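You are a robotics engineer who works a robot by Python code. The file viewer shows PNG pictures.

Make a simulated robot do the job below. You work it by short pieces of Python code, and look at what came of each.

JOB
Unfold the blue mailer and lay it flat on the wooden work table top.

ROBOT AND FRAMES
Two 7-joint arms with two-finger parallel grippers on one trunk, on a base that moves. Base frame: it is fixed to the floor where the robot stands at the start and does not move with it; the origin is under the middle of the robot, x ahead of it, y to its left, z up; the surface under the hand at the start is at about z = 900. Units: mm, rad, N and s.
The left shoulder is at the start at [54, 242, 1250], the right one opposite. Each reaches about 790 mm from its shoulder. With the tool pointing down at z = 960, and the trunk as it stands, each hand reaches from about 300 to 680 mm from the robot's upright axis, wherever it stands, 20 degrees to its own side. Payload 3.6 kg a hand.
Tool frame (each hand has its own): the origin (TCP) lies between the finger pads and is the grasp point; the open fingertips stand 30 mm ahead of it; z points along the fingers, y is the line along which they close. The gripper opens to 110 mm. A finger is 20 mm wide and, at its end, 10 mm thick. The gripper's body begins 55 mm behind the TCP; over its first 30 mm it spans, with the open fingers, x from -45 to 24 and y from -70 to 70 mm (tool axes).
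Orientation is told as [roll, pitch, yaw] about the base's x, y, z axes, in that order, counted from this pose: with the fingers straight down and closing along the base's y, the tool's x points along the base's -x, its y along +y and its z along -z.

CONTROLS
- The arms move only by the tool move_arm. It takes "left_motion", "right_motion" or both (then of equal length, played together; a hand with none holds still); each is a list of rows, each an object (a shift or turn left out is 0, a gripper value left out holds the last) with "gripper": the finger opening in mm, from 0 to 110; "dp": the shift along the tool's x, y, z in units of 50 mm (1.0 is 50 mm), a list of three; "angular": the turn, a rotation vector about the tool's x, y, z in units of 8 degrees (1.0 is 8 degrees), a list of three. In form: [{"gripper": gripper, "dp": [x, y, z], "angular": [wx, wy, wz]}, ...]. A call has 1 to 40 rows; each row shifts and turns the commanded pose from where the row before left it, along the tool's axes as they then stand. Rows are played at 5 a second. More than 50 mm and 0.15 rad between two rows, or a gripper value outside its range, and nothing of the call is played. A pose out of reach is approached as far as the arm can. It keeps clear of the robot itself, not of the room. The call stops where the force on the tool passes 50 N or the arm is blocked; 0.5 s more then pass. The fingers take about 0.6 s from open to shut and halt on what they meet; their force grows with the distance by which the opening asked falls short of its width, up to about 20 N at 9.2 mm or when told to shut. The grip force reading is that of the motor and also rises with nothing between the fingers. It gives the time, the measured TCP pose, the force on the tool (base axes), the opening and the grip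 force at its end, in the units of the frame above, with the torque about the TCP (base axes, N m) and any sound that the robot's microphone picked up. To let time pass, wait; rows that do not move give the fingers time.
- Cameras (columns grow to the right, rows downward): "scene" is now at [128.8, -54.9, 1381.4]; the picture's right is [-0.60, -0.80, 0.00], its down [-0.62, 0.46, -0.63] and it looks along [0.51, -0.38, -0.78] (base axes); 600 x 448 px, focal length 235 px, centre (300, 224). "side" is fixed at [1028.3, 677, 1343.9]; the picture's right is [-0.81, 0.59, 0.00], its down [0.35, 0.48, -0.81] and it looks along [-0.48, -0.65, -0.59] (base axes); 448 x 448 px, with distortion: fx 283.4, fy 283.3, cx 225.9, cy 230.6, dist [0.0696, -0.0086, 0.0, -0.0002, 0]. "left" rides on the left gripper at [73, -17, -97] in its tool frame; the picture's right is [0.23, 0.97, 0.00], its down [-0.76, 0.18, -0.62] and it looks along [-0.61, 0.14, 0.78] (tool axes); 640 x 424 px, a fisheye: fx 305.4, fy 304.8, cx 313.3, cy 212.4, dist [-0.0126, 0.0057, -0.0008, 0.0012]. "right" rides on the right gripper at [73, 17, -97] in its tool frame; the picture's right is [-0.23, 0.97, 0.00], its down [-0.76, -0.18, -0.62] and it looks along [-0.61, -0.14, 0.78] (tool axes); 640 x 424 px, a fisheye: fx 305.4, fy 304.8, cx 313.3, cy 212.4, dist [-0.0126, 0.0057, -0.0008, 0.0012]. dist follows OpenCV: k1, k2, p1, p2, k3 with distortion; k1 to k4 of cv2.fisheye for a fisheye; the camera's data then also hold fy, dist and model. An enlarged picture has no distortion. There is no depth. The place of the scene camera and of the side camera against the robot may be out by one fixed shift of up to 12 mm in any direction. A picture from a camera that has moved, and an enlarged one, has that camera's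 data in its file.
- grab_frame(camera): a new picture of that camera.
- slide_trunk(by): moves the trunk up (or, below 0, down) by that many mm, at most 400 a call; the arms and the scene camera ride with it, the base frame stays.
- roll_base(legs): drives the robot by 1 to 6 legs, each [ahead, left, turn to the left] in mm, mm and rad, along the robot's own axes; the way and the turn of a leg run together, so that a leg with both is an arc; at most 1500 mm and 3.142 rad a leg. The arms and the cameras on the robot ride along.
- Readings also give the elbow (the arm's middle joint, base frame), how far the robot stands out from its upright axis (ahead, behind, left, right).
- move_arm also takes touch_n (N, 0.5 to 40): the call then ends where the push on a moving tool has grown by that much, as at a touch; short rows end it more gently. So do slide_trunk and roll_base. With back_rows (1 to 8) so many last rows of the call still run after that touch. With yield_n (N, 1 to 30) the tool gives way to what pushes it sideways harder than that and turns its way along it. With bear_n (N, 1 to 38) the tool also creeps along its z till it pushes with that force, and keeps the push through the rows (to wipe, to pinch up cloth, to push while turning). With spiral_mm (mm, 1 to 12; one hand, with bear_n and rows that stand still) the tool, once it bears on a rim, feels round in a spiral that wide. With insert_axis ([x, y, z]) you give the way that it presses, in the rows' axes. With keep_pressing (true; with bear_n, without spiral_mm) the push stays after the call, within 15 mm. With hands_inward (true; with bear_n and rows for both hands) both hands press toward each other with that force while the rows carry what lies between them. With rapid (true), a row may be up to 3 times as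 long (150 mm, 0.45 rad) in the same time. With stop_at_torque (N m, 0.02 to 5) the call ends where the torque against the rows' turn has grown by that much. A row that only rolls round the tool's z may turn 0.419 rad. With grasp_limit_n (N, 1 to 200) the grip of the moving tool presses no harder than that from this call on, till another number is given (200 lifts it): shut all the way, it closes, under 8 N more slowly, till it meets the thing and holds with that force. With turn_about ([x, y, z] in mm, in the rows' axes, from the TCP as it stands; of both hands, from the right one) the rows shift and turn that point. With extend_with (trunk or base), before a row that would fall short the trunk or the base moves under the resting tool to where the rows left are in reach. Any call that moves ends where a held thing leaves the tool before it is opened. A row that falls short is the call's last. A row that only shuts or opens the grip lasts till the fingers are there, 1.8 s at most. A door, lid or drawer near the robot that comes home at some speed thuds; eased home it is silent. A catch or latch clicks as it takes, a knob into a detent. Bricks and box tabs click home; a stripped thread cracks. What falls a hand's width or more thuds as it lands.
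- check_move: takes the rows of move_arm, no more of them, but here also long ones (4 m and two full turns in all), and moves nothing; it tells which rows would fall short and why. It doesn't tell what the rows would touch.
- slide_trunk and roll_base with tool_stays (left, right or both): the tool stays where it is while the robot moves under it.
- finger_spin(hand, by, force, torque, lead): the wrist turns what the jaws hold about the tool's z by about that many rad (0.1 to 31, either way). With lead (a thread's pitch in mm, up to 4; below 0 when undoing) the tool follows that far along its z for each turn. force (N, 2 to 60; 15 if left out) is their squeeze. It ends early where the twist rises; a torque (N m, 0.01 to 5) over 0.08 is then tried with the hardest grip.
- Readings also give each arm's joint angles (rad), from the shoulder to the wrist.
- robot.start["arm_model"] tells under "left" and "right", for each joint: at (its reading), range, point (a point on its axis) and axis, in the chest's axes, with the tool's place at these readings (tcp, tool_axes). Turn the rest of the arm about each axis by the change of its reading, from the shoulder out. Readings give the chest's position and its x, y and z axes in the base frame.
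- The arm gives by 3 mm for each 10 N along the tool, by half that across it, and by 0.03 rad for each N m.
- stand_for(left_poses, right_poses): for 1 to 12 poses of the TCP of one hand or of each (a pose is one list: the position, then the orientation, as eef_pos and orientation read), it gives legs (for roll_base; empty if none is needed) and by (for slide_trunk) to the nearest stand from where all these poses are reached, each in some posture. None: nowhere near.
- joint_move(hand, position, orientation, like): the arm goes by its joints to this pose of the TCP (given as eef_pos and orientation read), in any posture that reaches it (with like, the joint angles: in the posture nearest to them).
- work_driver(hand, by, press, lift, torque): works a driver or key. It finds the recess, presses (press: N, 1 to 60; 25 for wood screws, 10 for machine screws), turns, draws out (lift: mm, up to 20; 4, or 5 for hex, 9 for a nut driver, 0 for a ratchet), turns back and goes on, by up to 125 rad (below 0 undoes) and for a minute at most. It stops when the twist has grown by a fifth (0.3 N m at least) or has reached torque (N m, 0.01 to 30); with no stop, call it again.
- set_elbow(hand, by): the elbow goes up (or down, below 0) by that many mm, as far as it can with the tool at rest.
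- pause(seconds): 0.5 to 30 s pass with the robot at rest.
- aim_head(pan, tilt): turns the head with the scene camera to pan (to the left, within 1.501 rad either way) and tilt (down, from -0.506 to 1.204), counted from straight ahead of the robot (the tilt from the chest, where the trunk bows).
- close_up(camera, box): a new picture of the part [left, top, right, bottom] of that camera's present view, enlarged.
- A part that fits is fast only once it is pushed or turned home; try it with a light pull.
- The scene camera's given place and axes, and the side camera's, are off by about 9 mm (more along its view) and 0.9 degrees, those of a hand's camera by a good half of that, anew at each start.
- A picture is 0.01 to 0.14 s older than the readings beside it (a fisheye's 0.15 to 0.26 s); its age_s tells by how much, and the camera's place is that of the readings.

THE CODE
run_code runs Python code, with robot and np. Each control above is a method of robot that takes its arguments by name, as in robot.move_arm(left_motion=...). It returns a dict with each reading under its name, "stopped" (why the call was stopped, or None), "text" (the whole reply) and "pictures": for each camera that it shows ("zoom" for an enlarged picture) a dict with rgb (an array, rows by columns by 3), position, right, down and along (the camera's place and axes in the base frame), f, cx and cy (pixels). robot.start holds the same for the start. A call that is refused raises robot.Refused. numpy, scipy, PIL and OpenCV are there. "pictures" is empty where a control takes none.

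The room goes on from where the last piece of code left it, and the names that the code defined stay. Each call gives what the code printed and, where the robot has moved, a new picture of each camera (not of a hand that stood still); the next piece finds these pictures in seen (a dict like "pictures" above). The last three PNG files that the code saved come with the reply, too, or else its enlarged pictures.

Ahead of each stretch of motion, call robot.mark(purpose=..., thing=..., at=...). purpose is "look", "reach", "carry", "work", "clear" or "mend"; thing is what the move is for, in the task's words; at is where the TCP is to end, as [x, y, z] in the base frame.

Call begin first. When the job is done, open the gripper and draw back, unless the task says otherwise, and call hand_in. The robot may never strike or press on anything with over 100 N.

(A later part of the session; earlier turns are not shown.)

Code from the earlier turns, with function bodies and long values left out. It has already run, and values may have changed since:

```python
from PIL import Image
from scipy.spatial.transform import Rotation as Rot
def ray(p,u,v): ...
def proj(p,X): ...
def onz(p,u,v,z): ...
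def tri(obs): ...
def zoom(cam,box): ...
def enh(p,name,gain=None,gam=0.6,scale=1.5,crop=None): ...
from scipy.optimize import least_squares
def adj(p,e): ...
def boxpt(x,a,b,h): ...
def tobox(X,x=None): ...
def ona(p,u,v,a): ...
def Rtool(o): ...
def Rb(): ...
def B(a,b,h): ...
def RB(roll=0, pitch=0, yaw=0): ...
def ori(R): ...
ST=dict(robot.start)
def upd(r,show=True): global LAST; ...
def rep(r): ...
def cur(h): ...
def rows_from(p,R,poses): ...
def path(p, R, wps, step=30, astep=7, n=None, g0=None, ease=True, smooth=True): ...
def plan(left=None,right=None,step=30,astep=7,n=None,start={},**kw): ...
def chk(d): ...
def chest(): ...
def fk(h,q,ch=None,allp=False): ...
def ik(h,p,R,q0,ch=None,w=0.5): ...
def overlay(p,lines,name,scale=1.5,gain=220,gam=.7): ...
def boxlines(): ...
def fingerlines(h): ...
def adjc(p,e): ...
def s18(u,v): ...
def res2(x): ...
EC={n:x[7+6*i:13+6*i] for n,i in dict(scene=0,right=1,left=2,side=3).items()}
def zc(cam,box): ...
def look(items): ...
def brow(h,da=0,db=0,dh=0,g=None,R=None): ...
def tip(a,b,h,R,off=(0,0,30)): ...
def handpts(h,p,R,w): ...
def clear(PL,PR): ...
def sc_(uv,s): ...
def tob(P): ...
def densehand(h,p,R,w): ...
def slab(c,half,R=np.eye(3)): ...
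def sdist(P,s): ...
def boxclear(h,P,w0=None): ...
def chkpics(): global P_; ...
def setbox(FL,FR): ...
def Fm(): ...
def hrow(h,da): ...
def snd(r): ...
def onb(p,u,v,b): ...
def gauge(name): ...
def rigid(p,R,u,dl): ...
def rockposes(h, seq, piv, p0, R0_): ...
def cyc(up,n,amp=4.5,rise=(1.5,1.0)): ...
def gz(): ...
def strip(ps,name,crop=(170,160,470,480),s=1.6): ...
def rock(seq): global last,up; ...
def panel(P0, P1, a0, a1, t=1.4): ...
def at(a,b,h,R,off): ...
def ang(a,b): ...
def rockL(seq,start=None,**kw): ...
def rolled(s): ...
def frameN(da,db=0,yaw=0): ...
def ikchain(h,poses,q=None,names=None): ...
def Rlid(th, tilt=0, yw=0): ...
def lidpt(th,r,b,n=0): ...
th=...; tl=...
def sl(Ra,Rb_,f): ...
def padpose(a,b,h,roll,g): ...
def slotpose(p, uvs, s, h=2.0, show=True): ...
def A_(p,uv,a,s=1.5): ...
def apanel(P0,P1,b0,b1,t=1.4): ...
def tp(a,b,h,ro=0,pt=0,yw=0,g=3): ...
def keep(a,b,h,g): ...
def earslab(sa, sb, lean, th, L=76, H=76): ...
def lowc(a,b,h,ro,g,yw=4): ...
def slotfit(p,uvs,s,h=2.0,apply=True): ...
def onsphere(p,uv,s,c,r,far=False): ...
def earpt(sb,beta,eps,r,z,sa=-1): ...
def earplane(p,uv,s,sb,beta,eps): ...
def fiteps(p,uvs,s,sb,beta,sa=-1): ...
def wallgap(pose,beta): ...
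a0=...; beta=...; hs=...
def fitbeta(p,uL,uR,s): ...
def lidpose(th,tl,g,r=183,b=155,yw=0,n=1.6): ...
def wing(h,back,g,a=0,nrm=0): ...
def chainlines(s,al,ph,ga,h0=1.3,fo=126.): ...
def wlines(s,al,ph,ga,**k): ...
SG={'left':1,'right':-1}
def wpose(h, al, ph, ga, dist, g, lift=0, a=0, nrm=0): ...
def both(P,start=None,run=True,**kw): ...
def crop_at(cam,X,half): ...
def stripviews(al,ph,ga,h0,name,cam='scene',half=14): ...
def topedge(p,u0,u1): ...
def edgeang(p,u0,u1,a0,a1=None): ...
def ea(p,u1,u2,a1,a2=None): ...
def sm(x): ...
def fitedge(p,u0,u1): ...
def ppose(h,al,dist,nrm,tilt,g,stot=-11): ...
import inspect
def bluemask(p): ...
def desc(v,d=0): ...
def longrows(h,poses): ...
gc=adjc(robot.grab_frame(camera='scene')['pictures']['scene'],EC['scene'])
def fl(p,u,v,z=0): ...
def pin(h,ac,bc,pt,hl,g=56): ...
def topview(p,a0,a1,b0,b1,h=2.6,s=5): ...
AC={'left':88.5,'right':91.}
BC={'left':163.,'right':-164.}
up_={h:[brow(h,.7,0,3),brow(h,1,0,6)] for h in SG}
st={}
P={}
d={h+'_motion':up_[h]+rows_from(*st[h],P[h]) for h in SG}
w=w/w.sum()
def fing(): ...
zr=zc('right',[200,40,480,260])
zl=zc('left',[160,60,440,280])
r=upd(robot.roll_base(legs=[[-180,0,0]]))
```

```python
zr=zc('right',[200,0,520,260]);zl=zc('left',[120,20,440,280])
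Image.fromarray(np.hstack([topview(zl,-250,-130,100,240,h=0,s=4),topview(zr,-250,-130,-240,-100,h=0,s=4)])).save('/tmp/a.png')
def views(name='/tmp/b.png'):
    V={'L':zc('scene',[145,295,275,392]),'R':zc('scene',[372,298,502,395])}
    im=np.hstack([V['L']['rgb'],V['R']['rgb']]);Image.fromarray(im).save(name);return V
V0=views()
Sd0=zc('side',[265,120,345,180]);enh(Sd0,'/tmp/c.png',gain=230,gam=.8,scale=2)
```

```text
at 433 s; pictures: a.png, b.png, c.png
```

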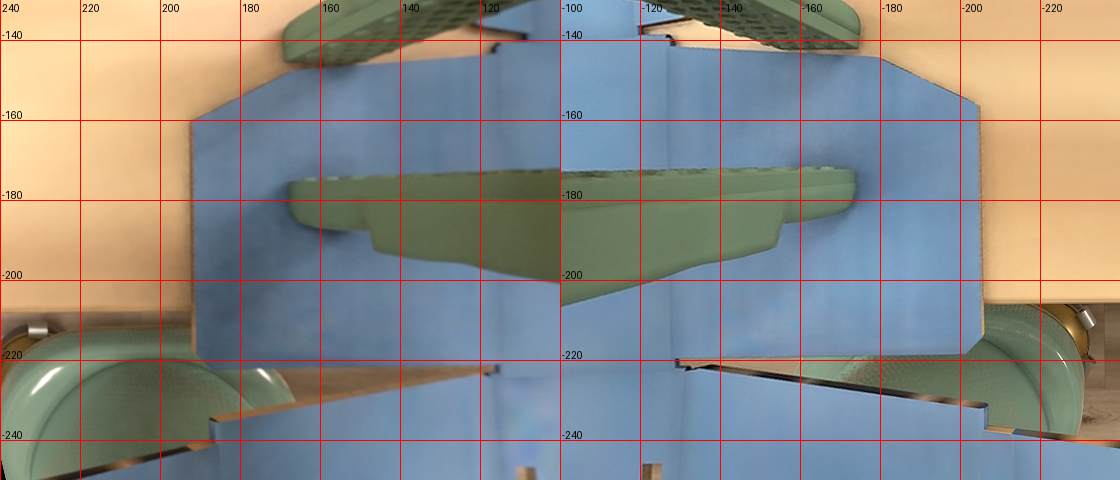

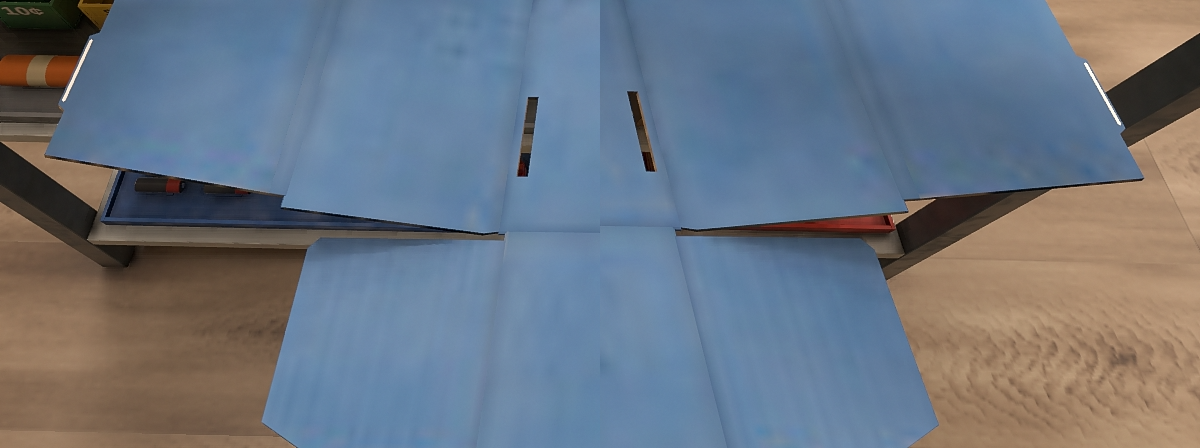

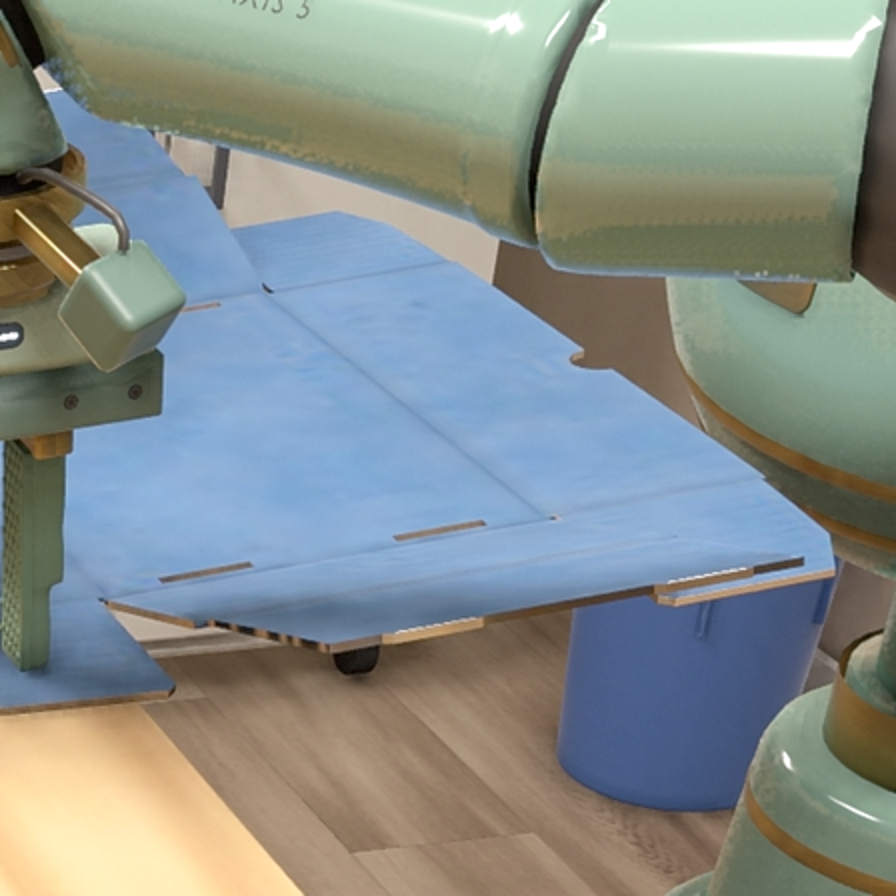

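```python
for k,(pa_,ua,ub) in {'Ltip F':(V0['L'],(46,156),(803,557)),'floor FL':(V0['L'],(505,233),(556,517)),'L ear out':(V0['L'],(262,421),(835,568)),'floor FR':(V0['R'],(75,228),(272,291)),'R ridge':(V0['R'],(305,211),(197,175))}.items():
    X,e=tri([(pa_,*ua),(Sd0,*sc_(ub,2))]);print(k,np.round(tobox(X),1),np.round(e,1))
print(tobox(V0['L']['position']))
def bpt(x,name,s):
    # x: a of back crease, b centre, yaw(deg), beta, alL, gaL, alR, gaR
    a0,b0,yw,be=x[:4];al,ga=(x[4:6] if s>0 else x[6:8])
    FO,S1,S2,E=chainlines(s,al,(al+ga)/2,ga,h0=1.3)
    a_,q={'floorF':(-167.5,(122.5,1.3)),'rootF':(-165.,(128,1.3)),'ridgeF':(-165.,S1+.8*(S2-S1)*0+np.array([1.,0])),'tipF':(-157.,E),'tipB':(-7.,E),'ridgeB':(-2.,S1+np.array([1.,0])),'earO':(-230.,(199.5,1.3)),'wallF':(-246.,(122.5,1.3))}[name]
    v=np.array([a_,s*q[0],q[1]]);be=np.radians(be)
    v=np.array([v[0]*np.cos(be)+(v[2]-1.3)*np.sin(be),v[1],-v[0]*np.sin(be)+(v[2]-1.3)*np.cos(be)+1.3])
    v=Rot.from_euler('z',yw,degrees=True).apply(v)+np.array([a0,b0,0]);return B(*v)
```

```text
Ltip F [-384.6  278.3   65.4] [0.6 0.6]
floor FL [-393.2  115.    14.1] [1.2 1.2]
L ear out [-457.7  189.6   19.9] [0.2 0.2]
floor FR [-388.2 -130.    16.1] [1.1 1.1]
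R ridge [-384.8 -211.2   39.7] [0.6 0.6]
[-510.27   30.68  485.37]
at 433 s; pictures: none, as the robot has not moved
```

```python
def heights(cam,tipuv,ridgeuv,rootuv,s):
    # root taken 13 mm up; solve the ridge and tip heights from their known a offsets
    rt=tobox(onz(cam,*rootuv,914));rg=ona(cam,*ridgeuv,rt[0]+1.5);tp_=ona(cam,*tipuv,rt[0]+11)
    return rt.round(1),rg.round(1),tp_.round(1)
print('410',heights(gc,(183,269),(222,276),(261,281),1))
print('425',heights(gc,(170,310),(214,317),(258,321),1))
print('427',heights(gc,(157,331),(206,341),(253,346),1))
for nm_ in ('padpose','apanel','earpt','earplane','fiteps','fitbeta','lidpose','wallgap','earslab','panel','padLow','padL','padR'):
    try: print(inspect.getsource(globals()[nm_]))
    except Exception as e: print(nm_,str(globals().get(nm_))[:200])
print(beta,hs,a0,th,tl)
```

```text
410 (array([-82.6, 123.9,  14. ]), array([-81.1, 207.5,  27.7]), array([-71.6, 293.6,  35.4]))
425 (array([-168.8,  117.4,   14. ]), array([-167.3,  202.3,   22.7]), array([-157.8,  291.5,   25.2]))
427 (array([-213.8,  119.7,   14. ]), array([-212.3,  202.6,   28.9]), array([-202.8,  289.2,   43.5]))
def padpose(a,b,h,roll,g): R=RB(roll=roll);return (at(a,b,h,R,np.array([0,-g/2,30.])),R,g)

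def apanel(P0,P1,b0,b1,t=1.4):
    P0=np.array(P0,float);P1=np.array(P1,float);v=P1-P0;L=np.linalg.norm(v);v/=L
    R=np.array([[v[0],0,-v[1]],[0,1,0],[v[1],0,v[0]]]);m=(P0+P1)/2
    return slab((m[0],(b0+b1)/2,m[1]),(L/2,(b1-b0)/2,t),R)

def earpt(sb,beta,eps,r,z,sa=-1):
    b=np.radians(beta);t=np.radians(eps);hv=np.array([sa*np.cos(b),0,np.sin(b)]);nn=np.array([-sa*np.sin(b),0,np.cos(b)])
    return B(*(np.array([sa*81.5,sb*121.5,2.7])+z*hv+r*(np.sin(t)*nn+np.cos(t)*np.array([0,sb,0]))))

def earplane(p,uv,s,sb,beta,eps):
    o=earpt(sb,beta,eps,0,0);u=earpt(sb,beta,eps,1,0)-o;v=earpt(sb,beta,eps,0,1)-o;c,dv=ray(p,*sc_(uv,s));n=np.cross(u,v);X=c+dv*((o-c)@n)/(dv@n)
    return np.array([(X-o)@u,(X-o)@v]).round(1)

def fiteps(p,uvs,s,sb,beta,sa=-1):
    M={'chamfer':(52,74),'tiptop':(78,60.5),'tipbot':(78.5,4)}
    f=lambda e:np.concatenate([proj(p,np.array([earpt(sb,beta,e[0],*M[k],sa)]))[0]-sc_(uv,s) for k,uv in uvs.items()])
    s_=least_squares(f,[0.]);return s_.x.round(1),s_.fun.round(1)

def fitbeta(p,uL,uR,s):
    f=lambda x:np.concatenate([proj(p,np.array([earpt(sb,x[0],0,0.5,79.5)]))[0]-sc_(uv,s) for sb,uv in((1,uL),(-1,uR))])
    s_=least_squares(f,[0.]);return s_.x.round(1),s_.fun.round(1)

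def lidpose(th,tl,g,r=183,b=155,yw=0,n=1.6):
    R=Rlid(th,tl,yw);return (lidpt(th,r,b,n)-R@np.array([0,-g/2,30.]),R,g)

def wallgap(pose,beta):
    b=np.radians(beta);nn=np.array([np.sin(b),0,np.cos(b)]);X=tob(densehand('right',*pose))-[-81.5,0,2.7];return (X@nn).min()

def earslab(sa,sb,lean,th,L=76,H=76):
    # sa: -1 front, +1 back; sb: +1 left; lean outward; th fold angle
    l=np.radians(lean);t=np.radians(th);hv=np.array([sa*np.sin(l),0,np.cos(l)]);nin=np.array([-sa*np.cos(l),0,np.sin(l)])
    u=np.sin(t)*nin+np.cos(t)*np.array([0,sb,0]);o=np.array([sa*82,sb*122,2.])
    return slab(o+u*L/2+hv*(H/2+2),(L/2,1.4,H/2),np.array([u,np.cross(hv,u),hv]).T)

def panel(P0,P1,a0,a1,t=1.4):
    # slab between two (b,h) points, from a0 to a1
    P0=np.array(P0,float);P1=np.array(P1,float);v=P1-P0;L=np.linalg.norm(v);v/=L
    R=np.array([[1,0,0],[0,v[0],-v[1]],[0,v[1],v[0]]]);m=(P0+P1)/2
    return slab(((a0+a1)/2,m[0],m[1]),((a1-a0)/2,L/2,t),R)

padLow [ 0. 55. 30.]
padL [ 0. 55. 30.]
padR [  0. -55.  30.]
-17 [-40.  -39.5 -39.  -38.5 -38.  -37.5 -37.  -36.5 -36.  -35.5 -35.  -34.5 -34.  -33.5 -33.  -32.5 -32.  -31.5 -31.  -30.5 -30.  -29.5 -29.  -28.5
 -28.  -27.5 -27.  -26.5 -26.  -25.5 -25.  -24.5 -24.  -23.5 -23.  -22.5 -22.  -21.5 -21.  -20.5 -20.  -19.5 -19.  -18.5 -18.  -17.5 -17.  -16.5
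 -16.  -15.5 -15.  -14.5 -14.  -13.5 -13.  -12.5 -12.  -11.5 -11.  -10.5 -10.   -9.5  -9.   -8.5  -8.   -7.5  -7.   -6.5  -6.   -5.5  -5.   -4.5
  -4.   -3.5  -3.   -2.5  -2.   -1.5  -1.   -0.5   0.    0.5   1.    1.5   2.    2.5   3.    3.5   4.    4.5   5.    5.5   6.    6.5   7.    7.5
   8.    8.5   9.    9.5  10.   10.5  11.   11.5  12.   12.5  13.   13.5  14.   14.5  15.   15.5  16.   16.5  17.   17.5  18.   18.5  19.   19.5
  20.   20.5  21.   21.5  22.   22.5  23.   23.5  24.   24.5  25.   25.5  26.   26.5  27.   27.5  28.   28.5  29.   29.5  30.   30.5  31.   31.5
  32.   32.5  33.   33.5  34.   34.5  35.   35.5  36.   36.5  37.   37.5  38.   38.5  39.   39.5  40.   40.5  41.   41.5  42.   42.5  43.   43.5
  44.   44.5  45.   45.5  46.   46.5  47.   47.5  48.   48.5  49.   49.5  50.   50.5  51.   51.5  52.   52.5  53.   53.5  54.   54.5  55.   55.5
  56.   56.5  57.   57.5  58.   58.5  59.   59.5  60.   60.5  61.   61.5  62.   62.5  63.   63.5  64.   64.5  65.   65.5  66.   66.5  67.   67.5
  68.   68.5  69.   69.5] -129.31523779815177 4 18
at 433 s; pictures: none, as the robot has not moved
```

```python
def fitblank(obs,x0,free,show=True):
    x0=np.array(x0,float)
    def f(z):
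        x=x0.copy();x[free]=z
        return np.concatenate([(proj(p,np.array([bpt(x,n_,s)]))[0]-np.array(uv))*np.linalg.norm(bpt(x,n_,s)-p['position'])/p['f'] for p,n_,s,uv in obs])
    s_=least_squares(f,x0[free]);x=x0.copy();x[free]=s_.x
    if show: print('a0,b0,yaw,beta,aL,gL,aR,gR',x.round(1),'res',s_.fun.round(1))
    return x
def bpt(x,name,s):
    a0,b0,yw,be=x[:4];al,ga=(x[4:6] if s>0 else x[6:8])
    FO,S1,S2,E=chainlines(s,al,(al+ga)/2,ga,h0=2.6)
    a_,q={'floorF':(-166.,(123.5,2.6)),'ridgeF':(-163.5,S1+np.array([1.,0])),'tipF':(-155.5,E),'tipB':(-7.,E),'ridgeB':(-1.,S1+np.array([1.,0])),'earO':(-230.,(199.5,2.6)),'wallF':(-246.,(122.5,2.6)),'rootB':(-1.,(123.5,2.6))}[name]
    v=np.array([a_,s*q[0],q[1]-1.3]);be=np.radians(be)
    v=np.array([v[0]*np.cos(be)+v[2]*np.sin(be),v[1],-v[0]*np.sin(be)+v[2]*np.cos(be)+1.3])
    v=Rot.from_euler('z',yw,degrees=True).apply(v)+np.array([a0,b0,0]);return B(*v)
OB=[(V0['L'],'tipF',1,(46,156)),(V0['L'],'ridgeF',1,(282,207)),(V0['L'],'floorF',1,(505,233)),(V0['L'],'earO',1,(262,421)),
(V0['R'],'tipF',-1,(542,179)),(V0['R'],'ridgeF',-1,(305,211)),(V0['R'],'floorF',-1,(75,228)),(V0['R'],'earO',-1,(339,424)),
(Sd0,'tipF',1,sc_((803,557),2)),(Sd0,'tipB',1,sc_((329,642),2)),(Sd0,'floorF',1,sc_((556,517),2)),(Sd0,'earO',1,sc_((835,568),2)),(Sd0,'floorF',-1,sc_((272,291),2)),(Sd0,'ridgeF',-1,sc_((197,175),2)),(Sd0,'ridgeB',1,sc_((203,621),2)),(Sd0,'rootB',1,sc_((100,598),2))]
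XB=fitblank(OB,[-222,-7,.5,4,17,17,17,10],list(range(8)))
XB2=fitblank(OB[:8],XB,[3,4,5,6,7])
```

```text
a0,b0,yaw,beta,aL,gL,aR,gR [-225.6   -5.     1.     4.2   16.    18.8   17.1   10.4] res [ 3.1 -3.5  0.2 -1.7 -1.6  1.  -1.3  1.4 -2.3 -2.3  0.4 -1.3  1.   2.5  0.   4.  -2.2  1.6  2.2 -0.5 -0.8 -0.9  1.   0.5 -1.1  0.2 -3.   0.5  0.9
  0.5  3.4 -3.3]
a0,b0,yaw,beta,aL,gL,aR,gR [-225.6   -5.     1.     4.7   13.2   16.8   13.5   12.3] res [ 3.8 -1.1 -0.2 -0.7 -1.8  0.5 -1.9  0.8 -2.4 -2.1  0.1  0.2  1.4  1.9  1.1  3.4]
at 433 s; pictures: none, as the robot has not moved
```

```python
def bpt(x,name,s):
    a0,b0,yw,be=x[:4];al,ga=(x[4:6] if s>0 else x[6:8])
    FO,S1,S2,E=chainlines(s,al,(al+ga)/2,ga,h0=2.6);E=E+2.5*np.array([np.cos(np.radians(ga)),np.sin(np.radians(ga))])
    a_,q={'floorF':(-166.3,(123.5,2.6)),'ridgeF':(-166,S1+np.array([1.,0])),'tipF':(-158.5,E),'tipB':(-7.3,E),'ridgeB':(-1.,S1+np.array([1.,0])),'earO':(-229.,(198.7,2.6)),'wallF':(-246.,(122.5,2.6)),'rootB':(-1.,(123.5,2.6))}[name]
    v=np.array([a_,s*q[0],q[1]-1.3]);be=np.radians(be)
    v=np.array([v[0]*np.cos(be)+v[2]*np.sin(be),v[1],-v[0]*np.sin(be)+v[2]*np.cos(be)+1.3])
    v=Rot.from_euler('z',yw,degrees=True).apply(v)+np.array([a0,b0,0]);return B(*v)
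XB=fitblank(OB,XB,list(range(8)))
XB2=fitblank(OB[:8],XB,[3,4,5,6,7])
```

```text
a0,b0,yaw,beta,aL,gL,aR,gR [-224.5   -4.9    1.1    4.3   16.3   18.7   17.3    8. ] res [-1.6 -1.5 -0.4 -0.1 -1.4  0.   0.6 -1.7  1.1  1.2  1.3 -0.1  0.9  1.2 -2.   0.1  1.5  0.9  2.7 -0.3 -1.5 -1.1 -1.5  0.  -2.1  0.  -1.8 -0.4 -0.1
  0.2  2.4 -3.2]
a0,b0,yaw,beta,aL,gL,aR,gR [-224.5   -4.9    1.1    4.5   15.8   16.1   17.     7.9] res [-1.1  0.4 -0.5  0.  -1.5 -0.1  0.4 -1.9  1.1  1.2  1.4 -0.1  1.   1.  -1.7 -0.1]
at 433 s; pictures: none, as the robot has not moved
```

```python
def hop(h,wps,n,g0=28):
    # pure lift out of the notch, then a flowing path
    p_,R_=cur(h);F=float(ST[h+'_wrist_force'][2]);sink=max(F,0)*.3
    s0=(p_+Rb()@np.array([1.7,0,9.-sink]),R_)
    return [brow(h,.7,0,3),brow(h,1,0,6)]+rows_from(*s0,path(*s0,wps,n=n,g0=g0))
def go(h,wps,n,**kw):
    p_,R_=cur(h);rows=rows_from(p_,R_,path(p_,R_,wps,n=n,g0=ST[h+'_width']));return rows
rows=hop('right',[pin('right',-150,-185,6,38,28),pin('right',-210,-230,9,52,28),pin('right',-237,-240,10,42,28)],8)
e0=pin('right',-237,-240,10,42,28);rows+=rows_from(e0[0],e0[1],path(e0[0],e0[1],[pin('right',-237,-243,10,-10,28)],n=7,g0=28))
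for x in rows: x.pop('gripper',None)
chk({'right_motion':rows})
robot.mark(purpose='work',thing='blue mailer',at=[float(v) for v in pin('right',-237,-243,10,-10,28)[0]])
r=upd(robot.move_arm(right_motion=rows));print(snd(r));fing()
V=views()
```

```text
17 rows: every row is in reach
stopped: None clock 437.1
left tcp [-159.32  160.93   31.9 ] rpy [ -0.06   4.35 -89.99] F [0.41 1.81 2.3 ] T [0.06, 0.04, 0.01] w 28.2 gf 0.2 elbow [-344.64  372.77  220.6 ]
right tcp [-250.74 -245.43   26.1 ] rpy [ 0.05 10.14 90.03] F [-0.79  0.31  1.2 ] T [0.03, 0.0, 0.01] w 28.3 gf 0.0 elbow [-435.08 -435.61  205.1 ]
  > right joints allow a turn about the tool's z of: [3.142, -3.316]
  > stops so far: 1, the hardest at 64 N
[]
left [array([-137.6,  160.9,    0.2]), array([-147.5,  160.9,    0.9]), array([-175.7,  160.9,    3.1]), array([-185.6,  160.9,    3.8])]
right [array([-232.2, -245.4,   -7.7]), array([-242.1, -245.4,   -5.9]), array([-270. , -245.4,   -0.9]), array([-279.8, -245.4,    0.8])]
at 437 s; pictures: scene, right, side, b.png
```

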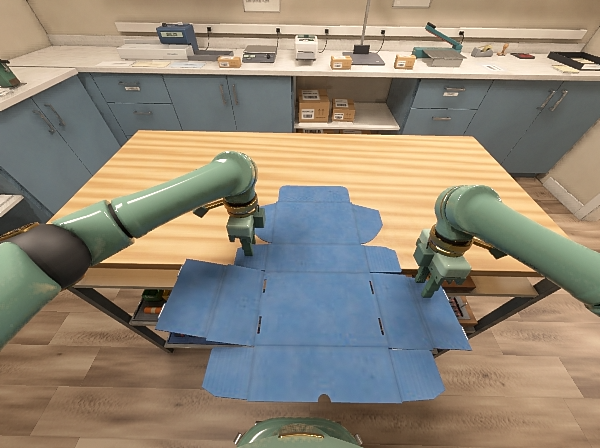

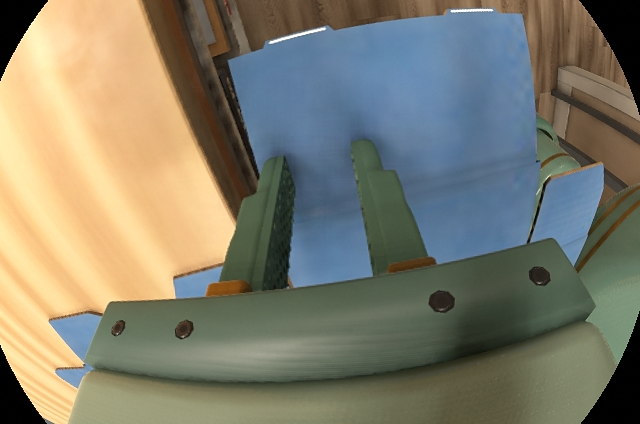

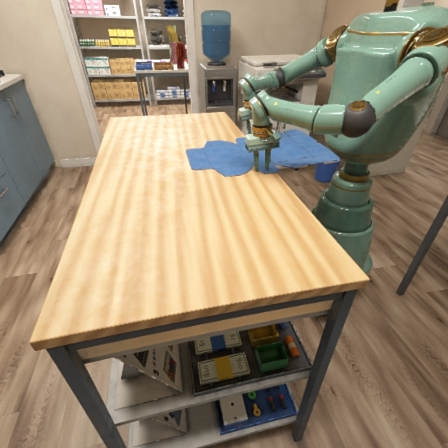

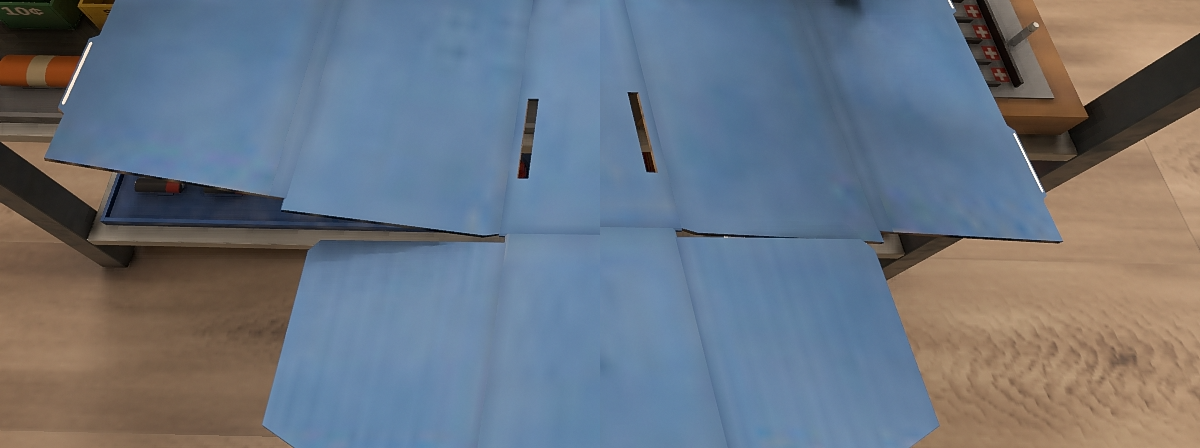

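```python
def fitV(V,L,R,x0,free=(3,4,5,6,7)):
    names=('tipF','ridgeF','floorF','earO')
    ob=[(V['L'],n_,1,uv) for n_,uv in zip(names,L) if uv]+[(V['R'],n_,-1,(uv[0]-600,uv[1])) for n_,uv in zip(names,R) if uv]
    # remove the residual pattern of the reference fit
    ob2=[]
    for p,n_,s,uv in ob:
        ref=[o for o in OB[:8] if o[1]==n_ and o[2]==s][0];off=proj(ref[0],np.array([bpt(XB,n_,s)]))[0]-np.array(ref[3]);ob2.append((p,n_,s,np.array(uv)+off))
    return fitblank(ob2,x0,list(free))
X1_=fitV(V,[(46,159),(282,209),(505,235),(263,424)],[(1062,240),(883,241),(675,229),(939,426)],XB)
```

```text
a0,b0,yaw,beta,aL,gL,aR,gR [-224.5   -4.9    1.1    4.    15.7   18.4   -4.   -13.1] res [ 0.2 -0.  -0.1 -0.  -0.1 -0.6 -0.4 -1.  -0.8 -1.7 -1.  -1.  -0.5 -0.2 -0.9 -0.7]
at 437 s; pictures: none, as the robot has not moved
```

```python
r=upd(robot.move_arm(right_motion=[brow('right',0,0,x) for x in (3,6,8,8,5)]));print(snd(r));fing()
V=views()
```

```text
stopped: None clock 438.5
left tcp [-159.32  160.93   31.9 ] rpy [ -0.06   4.35 -89.99] F [-0.02  0.54  1.1 ] T [-0.0, 0.01, -0.01] w 28.2 gf 0.2 elbow [-344.64  372.77  220.6 ]
right tcp [-251.43 -244.09   53.7 ] rpy [ 0.05 10.14 90.03] F [-0.21  1.    0.4 ] T [0.0, 0.0, -0.01] w 28.4 gf 0.0 elbow [-427.03 -444.87  220.7 ]
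  > right joints allow a turn about the tool's z of: [3.142, -3.491]
  > stops so far: 1, the hardest at 64 N
[]
left [array([-137.6,  160.9,    0.2]), array([-147.5,  160.9,    0.9]), array([-175.7,  160.9,    3.1]), array([-185.6,  160.9,    3.8])]
right [array([-232.9, -244. ,   19.9]), array([-242.7, -244.1,   21.7]), array([-270.7, -244.1,   26.7]), array([-280.5, -244.1,   28.4])]
at 439 s; pictures: scene, right, side, b.png
```

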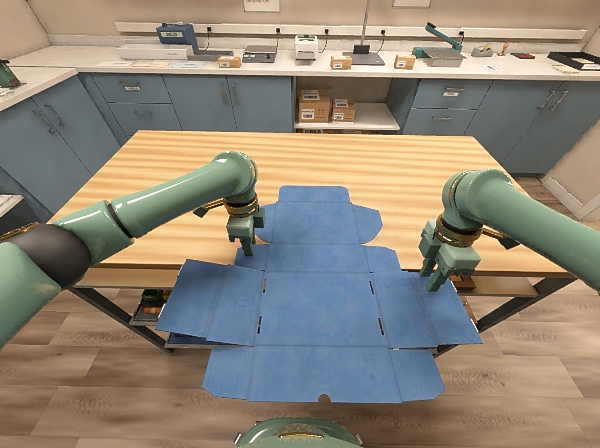

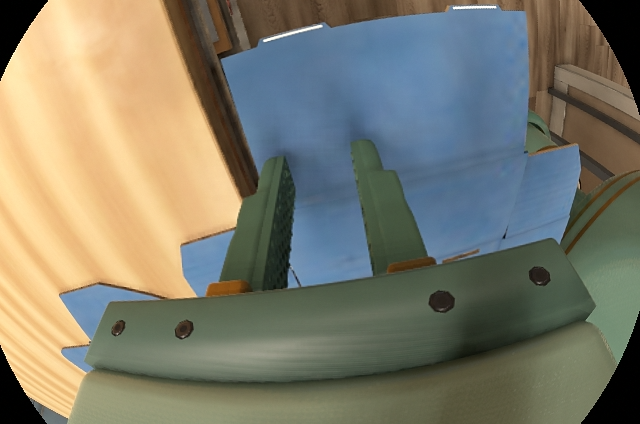

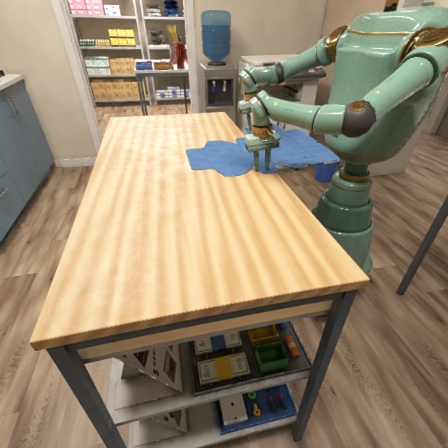

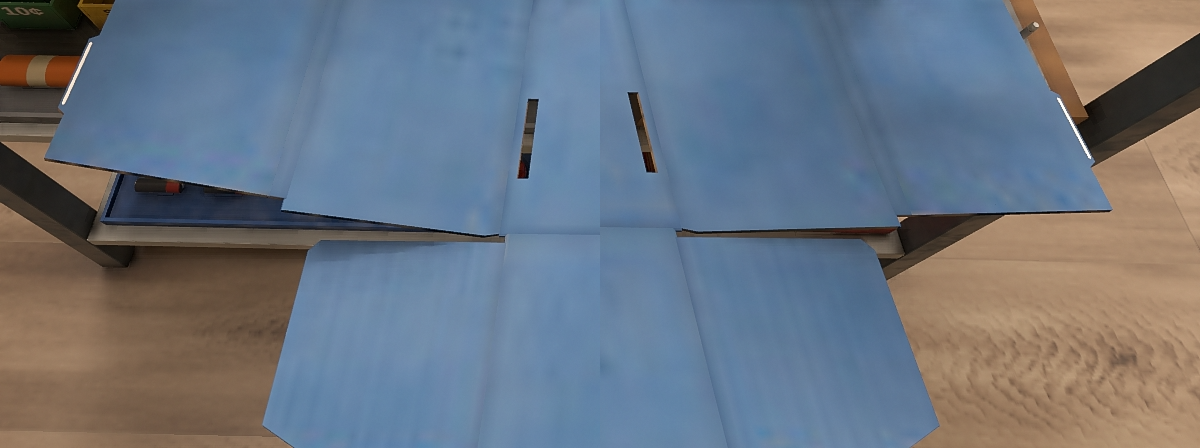

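```python
X2_=fitV(V,[(46,159),(282,209),(505,235),(263,424)],[(1111,210),(899,226),(675,229),(939,426)],XB)
print(tobox(bpt(X2_,'tipB',-1)),tobox(bpt(X2_,'ridgeB',-1)))
gr=zc('right',[190,0,560,260])
print(tri([(V['R'],511,210),(adjc(seen['right'],EC['right']),526,12)]))
print(tobox(tri([(V['R'],511,210),(adjc(seen['right'],EC['right']),526,12)])[0]),tobox(bpt(X2_,'tipF',-1)))
```

```text
a0,b0,yaw,beta,aL,gL,aR,gR [-224.5   -4.9    1.1    4.    15.8   18.5    7.5   -1.5] res [ 0.3 -0.1  0.1 -0.  -0.  -0.5 -0.2 -0.9 -0.8 -1.2 -1.1 -0.5 -0.4 -0.1 -0.9 -0.6]
[-225.45 -300.48   11.91] [-220.71 -212.71   13.21]
(array([ -43.05, -382.6 ,  924.54]), array([1.18, 1.18]))
[-377.2  -302.8    24.54] [-376.26 -303.35   22.44]
at 439 s; pictures: 608_zoom.png
```

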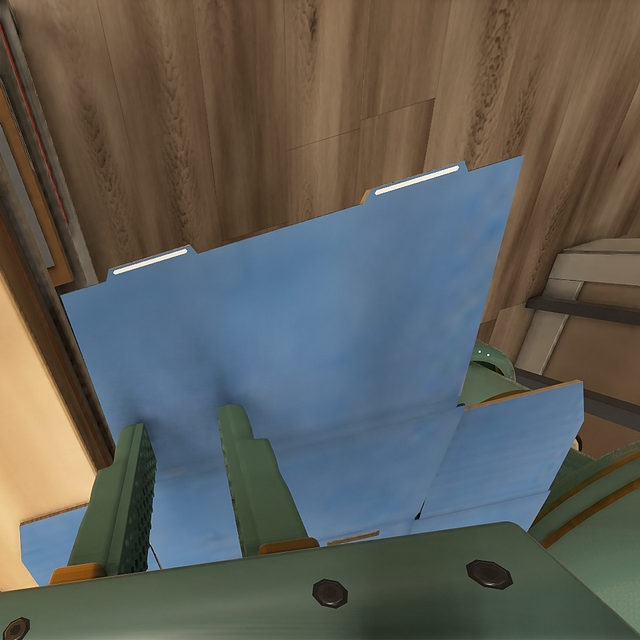

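```python
p_,R_=cur('right')
rows=[brow('right',0,0,x) for x in (-8,-11,-9,-4.5,-1.7,0,4,10,14)]
s0=(p_+np.array([0,0,-6.2]),R_)
e0=pin('right',-325,-75,10,22,28)
rows+=rows_from(*s0,path(*s0,[pin('right',-255,-215,10,33,28),pin('right',-315,-100,10,33,28),e0],n=7,g0=28))
rows+=rows_from(e0[0],e0[1],path(e0[0],e0[1],[pin('right',-325,-75,10,-4.2,28)],n=5,g0=28))
for x in rows: x.pop('gripper',None)
chk({'right_motion':rows})
robot.mark(purpose='work',thing='blue mailer',at=[float(v) for v in pin('right',-325,-75,10,-4.2,28)[0]])
r=upd(robot.move_arm(right_motion=rows));print(snd(r));fing()
V=views()
```

```text
21 rows: every row is in reach
stopped: None clock 443.0
left tcp [-159.32  160.93   32.1 ] rpy [ -0.06   4.35 -89.99] F [-0.81 -0.13  1.1 ] T [-0.02, -0.01, 0.01] w 28.1 gf 0.0 elbow [-342.25  375.55  223.2 ]
right tcp [-337.24  -75.19   31.6 ] rpy [ 0.05 10.14 90.03] F [-0.29 -0.34  0.6 ] T [0.04, -0.01, 0.02] w 28.3 gf 0.2 elbow [-373.57 -353.76  177.6 ]
  > right joints allow a turn about the tool's z of: [2.443, -4.014]
  > stops so far: 1, the hardest at 64 N
[]
left [array([-137.6,  160.9,    0.4]), array([-147.6,  160.9,    1.1]), array([-175.6,  160.9,    3.3]), array([-185.6,  160.9,    4. ])]
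right [array([-318.7,  -75.1,   -2.2]), array([-328.6,  -75.2,   -0.4]), array([-356.5,  -75.2,    4.6]), array([-366.3,  -75.2,    6.3])]
at 443 s; pictures: scene, right, side, b.png
```

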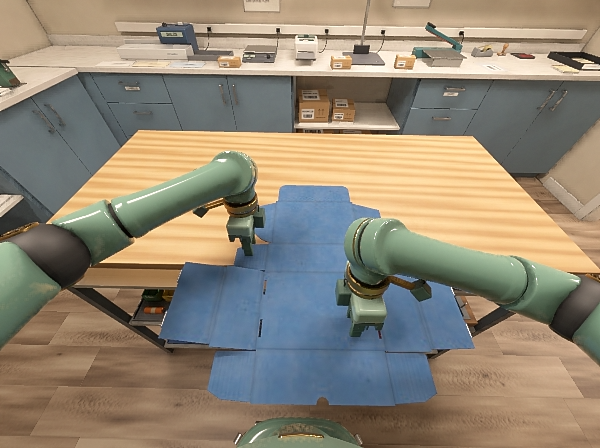

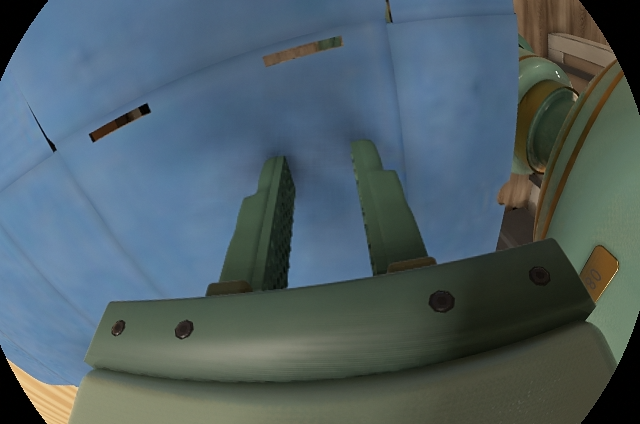

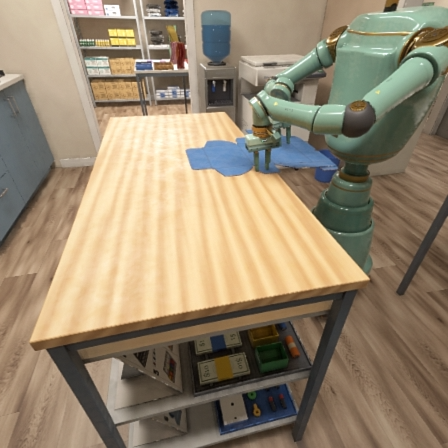

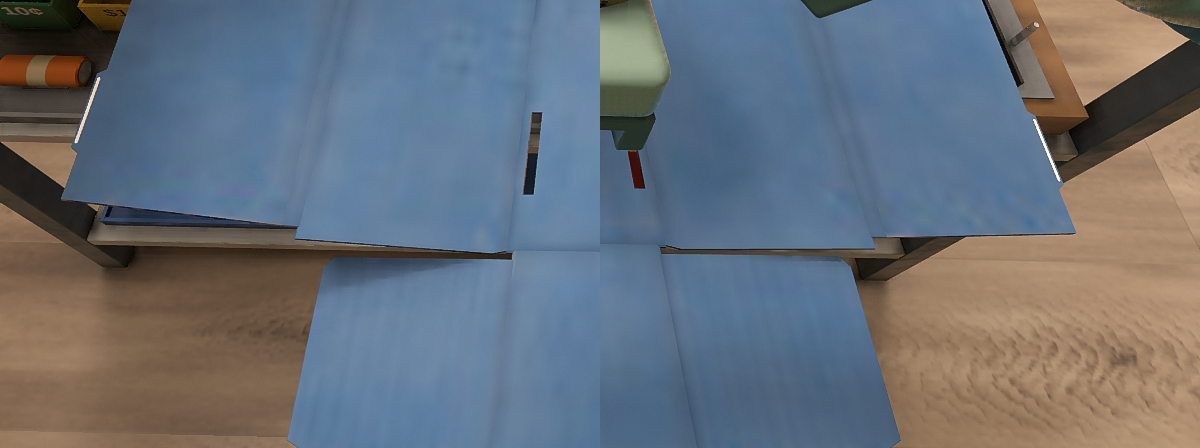

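```python
X3_=fitV(V,[(62,199),(296,238),(513,252),(288,439)],[(1075,233),(874,248),(659,245),(901,441)],XB)
r=upd(robot.move_arm(right_motion=[brow('right',0,0,x) for x in (3,6,7,4)]));print(snd(r));fing()
V=views()
```

```text
a0,b0,yaw,beta,aL,gL,aR,gR [-224.5   -4.9    1.1   -3.9   14.    20.1    6.1   -3.5] res [ 1.3 -0.6  0.2 -0.9 -0.2 -0.9 -0.3 -1.6 -0.6 -2.1 -0.9 -1.  -0.2 -0.2 -1.1 -1.9]
stopped: None clock 444.1
left tcp [-159.32  160.93   31.9 ] rpy [ -0.06   4.35 -89.99] F [-0.25 -0.43  1.7 ] T [-0.05, 0.04, -0.02] w 28.2 gf 0.2 elbow [-346.22  370.89  222.9 ]
right tcp [-336.48  -74.43   50.3 ] rpy [ 0.05 10.03 90.03] F [ 0.89 -0.05  0.1 ] T [-0.0, -0.02, -0.03] w 28.4 gf 0.1 elbow [-368.19 -353.61  192.8 ]
  > right joints allow a turn about the tool's z of: [2.443, -4.014]
  > stops so far: 1, the hardest at 64 N
[]
left [array([-137.6,  160.9,    0.2]), array([-147.5,  160.9,    0.9]), array([-175.7,  160.9,    3.1]), array([-185.6,  160.9,    3.8])]
right [array([-317.9,  -74.4,   16.5]), array([-327.7,  -74.4,   18.3]), array([-355.7,  -74.4,   23.2]), array([-365.5,  -74.4,   25. ])]
at 444 s; pictures: scene, right, side, b.png
```

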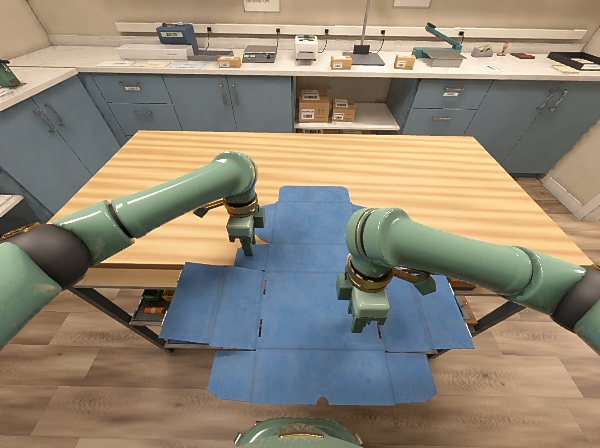

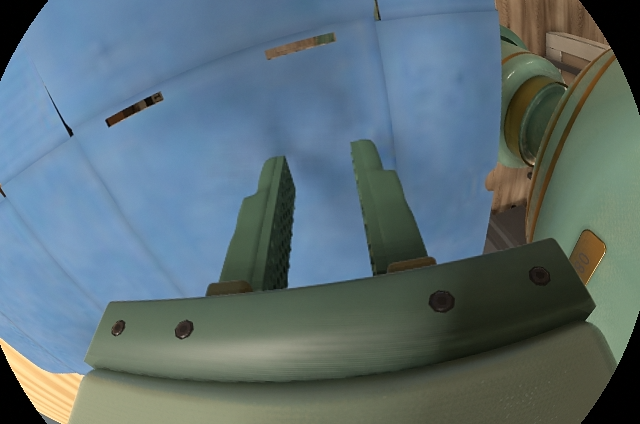

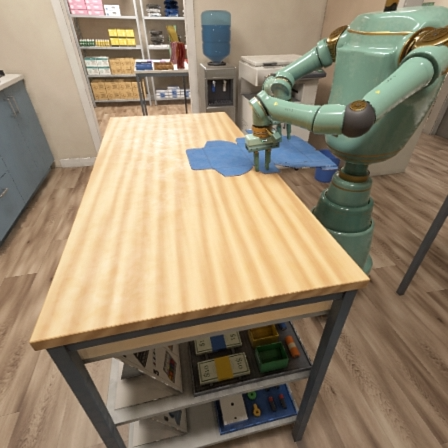

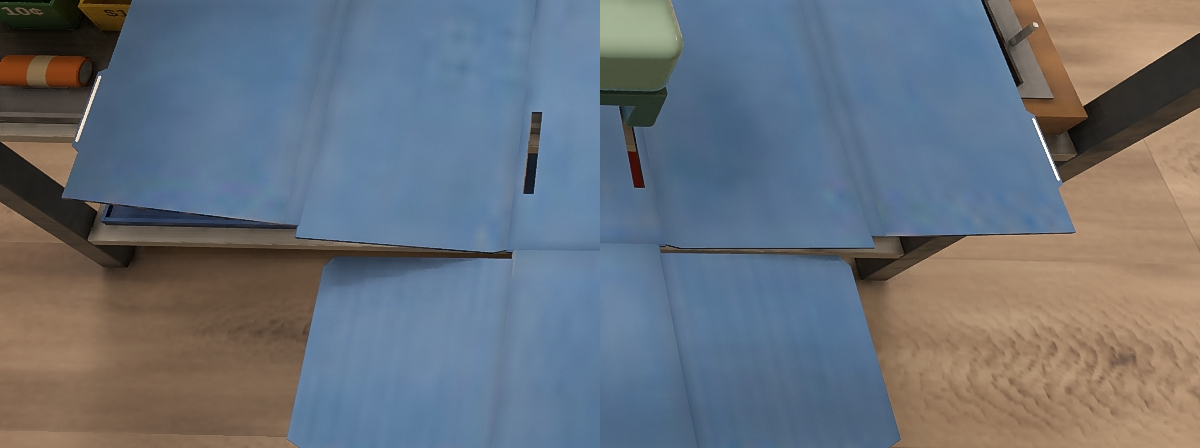

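```python
p_,R_=cur('right')
e0=pin('right',-133.5,-165,4.2,10,28)
rows=rows_from(p_,R_,path(p_,R_,[pin('right',-270,-100,9,26,28),pin('right',-160,-158,5,22,28),e0],n=9,g0=28))
rows+=rows_from(e0[0],e0[1],path(e0[0],e0[1],[pin('right',-133.5,-165,4.2,-2,28)],n=4,g0=28))
for x in rows: x.pop('gripper',None)
chk({'right_motion':rows})
robot.mark(purpose='reach',thing='blue mailer',at=[float(v) for v in pin('right',-133.5,-165,4.2,0,28)[0]])
r=upd(robot.move_arm(right_motion=rows));print(snd(r));fing()
V=views();Sd=zc('side',[265,120,345,180]);enh(Sd,'/tmp/c.png',gain=230,gam=.8,scale=2)
```

```text
13 rows: every row is in reach
stopped: None clock 447.1
left tcp [-159.32  160.93   31.9 ] rpy [ -0.06   4.35 -89.99] F [0.57 0.69 1.4 ] T [0.03, 0.0, 0.01] w 28.1 gf 0.1 elbow [-343.72  374.92  221.2 ]
right tcp [-152.47 -167.91   31.9 ] rpy [-0.05  4.18 89.92] F [1.32 0.47 2.1 ] T [0.02, -0.0, 0.05] w 28.1 gf 0.0 elbow [-366.59 -347.25  191.4 ]
  > right joints allow a turn about the tool's z of: [3.142, -3.142]
  > stops so far: 1, the hardest at 64 N
[]
left [array([-137.6,  160.9,    0.2]), array([-147.6,  160.9,    0.9]), array([-175.6,  160.9,    3.1]), array([-185.6,  160.9,    3.8])]
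right [array([-130.7, -168. ,    0.2]), array([-140.6, -168. ,    1. ]), array([-168.7, -167.9,    3. ]), array([-178.6, -167.9,    3.7])]
at 447 s; pictures: scene, right, side, b.png, c.png
```

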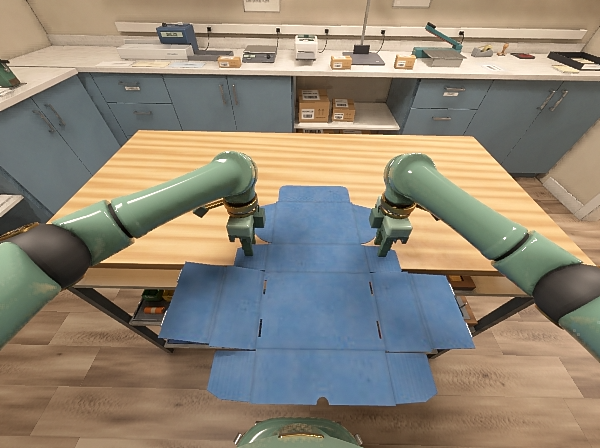

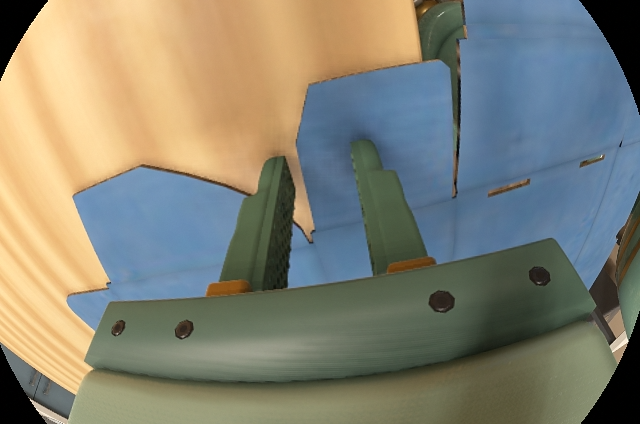

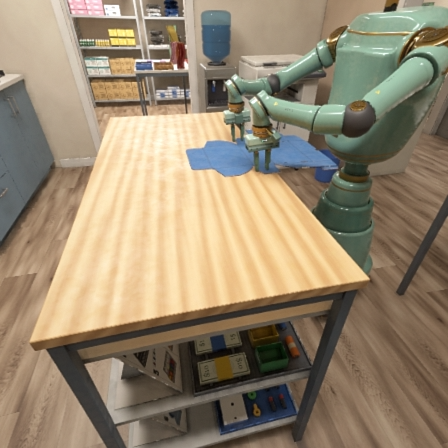

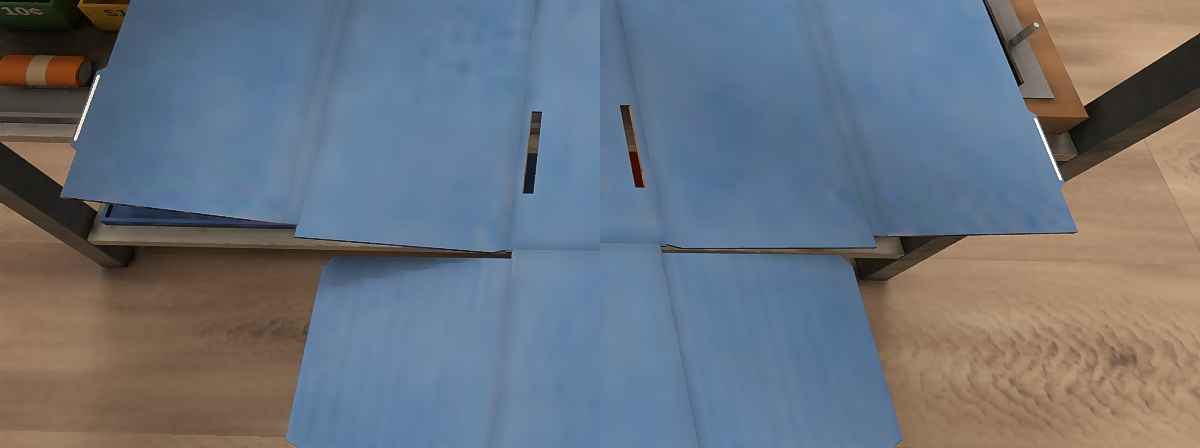

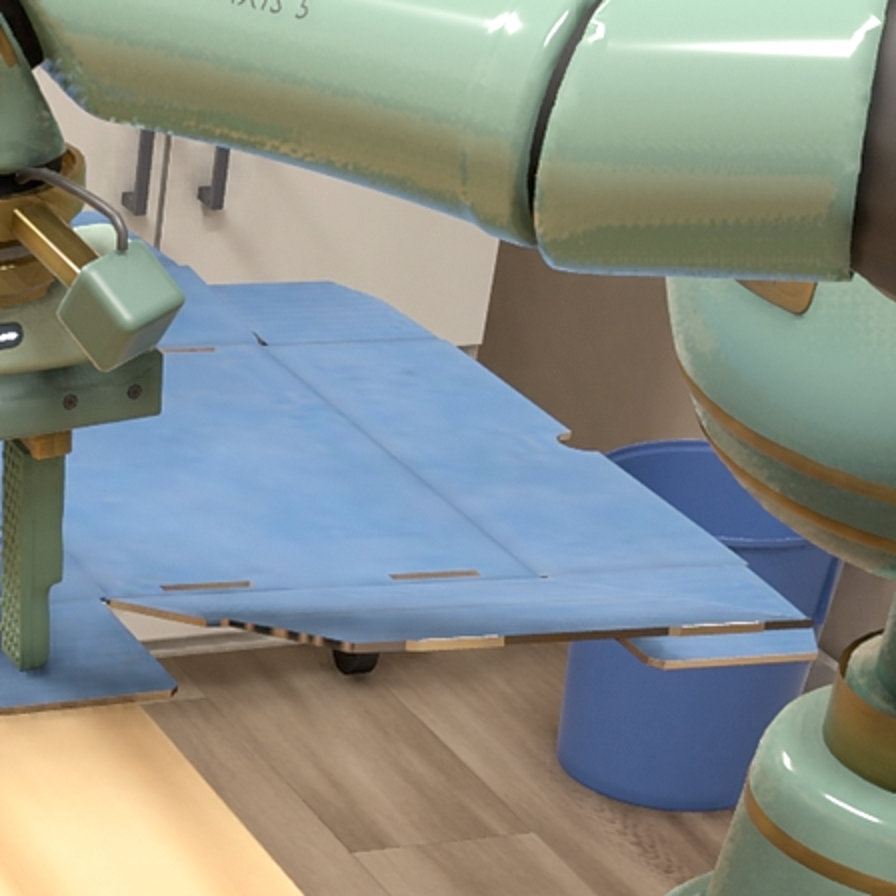

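```python
X4_=fitblank([(V['L'],'tipF',1,(61,197)),(V['L'],'ridgeF',1,(294,236)),(V['L'],'floorF',1,(512,251)),(V['L'],'earO',1,(286,438)),(V['R'],'tipF',-1,(477,232)),(V['R'],'ridgeF',-1,(275,247)),(V['R'],'floorF',-1,(60,244)),(V['R'],'earO',-1,(303,441)),
(Sd,'tipF',1,sc_((812,620),2)),(Sd,'tipB',1,sc_((350,643),2)),(Sd,'floorF',1,sc_((545,576),2)),(Sd,'earO',1,sc_((816,654),2)),(Sd,'floorF',-1,sc_((268,346),2)),(Sd,'ridgeF',-1,sc_((190,266),2)),(Sd,'rootB',1,sc_((100,598),2))],XB,list(range(8)))
e0=pin('left',-246,230,10,46,28)
rows=hop('left',[pin('left',-150,180,6,40,28),pin('left',-215,222,9,56,28),e0],8)
rows+=rows_from(e0[0],e0[1],path(e0[0],e0[1],[pin('left',-245,233,10,-14,28)],n=8,g0=28))
for x in rows: x.pop('gripper',None)
chk({'left_motion':rows})
robot.mark(purpose='work',thing='blue mailer',at=[float(v) for v in pin('left',-245,233,10,-14,28)[0]])
r=upd(robot.move_arm(left_motion=rows));print(snd(r));fing()
V=views();Sd=zc('side',[265,130,345,190]);enh(Sd,'/tmp/c.png',gain=230,gam=.8,scale=2)
```

```text
a0,b0,yaw,beta,aL,gL,aR,gR [-225.3   -5.     1.1   -3.2   10.6   24.2    4.4   -2.9] res [ 0.2 -2.   0.4  1.3 -1.7  0.   0.  -2.2  0.3  0.9  0.2  0.6  1.   2.1 -2.3 -0.7  0.1  0.9  3.  -0.4 -0.6 -1.1 -1.1 -0.8 -2.3 -1.1 -1.7 -0.5  3.3
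 -3.2]
18 rows: every row is in reach
stopped: None clock 451.1
left tcp [-259.84  233.08   19.6 ] rpy [  0.15   9.85 -90.22] F [-0.32  0.73  0.3 ] T [-0.0, 0.03, -0.01] w 28.0 gf 0.1 elbow [-401.07  462.64  223.  ]
right tcp [-152.6  -167.86   31.9 ] rpy [-0.05  4.18 89.92] F [ 0.28 -0.64  2.5 ] T [-0.03, 0.02, 0.0] w 28.1 gf 0.0 elbow [-366.59 -347.25  191.4 ]
  > left joints allow a turn about the tool's z of: [3.491, -2.967]
  > stops so far: 1, the hardest at 64 N
[]
left [array([-241.3,  233.1,  -14.1]), array([-251.2,  233.1,  -12.4]), array([-278.8,  233.2,   -7.6]), array([-288.6,  233.2,   -5.8])]
right [array([-130.8, -167.9,    0.2]), array([-140.8, -167.9,    1. ]), array([-168.8, -167.9,    3. ]), array([-178.8, -167.9,    3.7])]
at 451 s; pictures: scene, left, side, b.png, c.png
```

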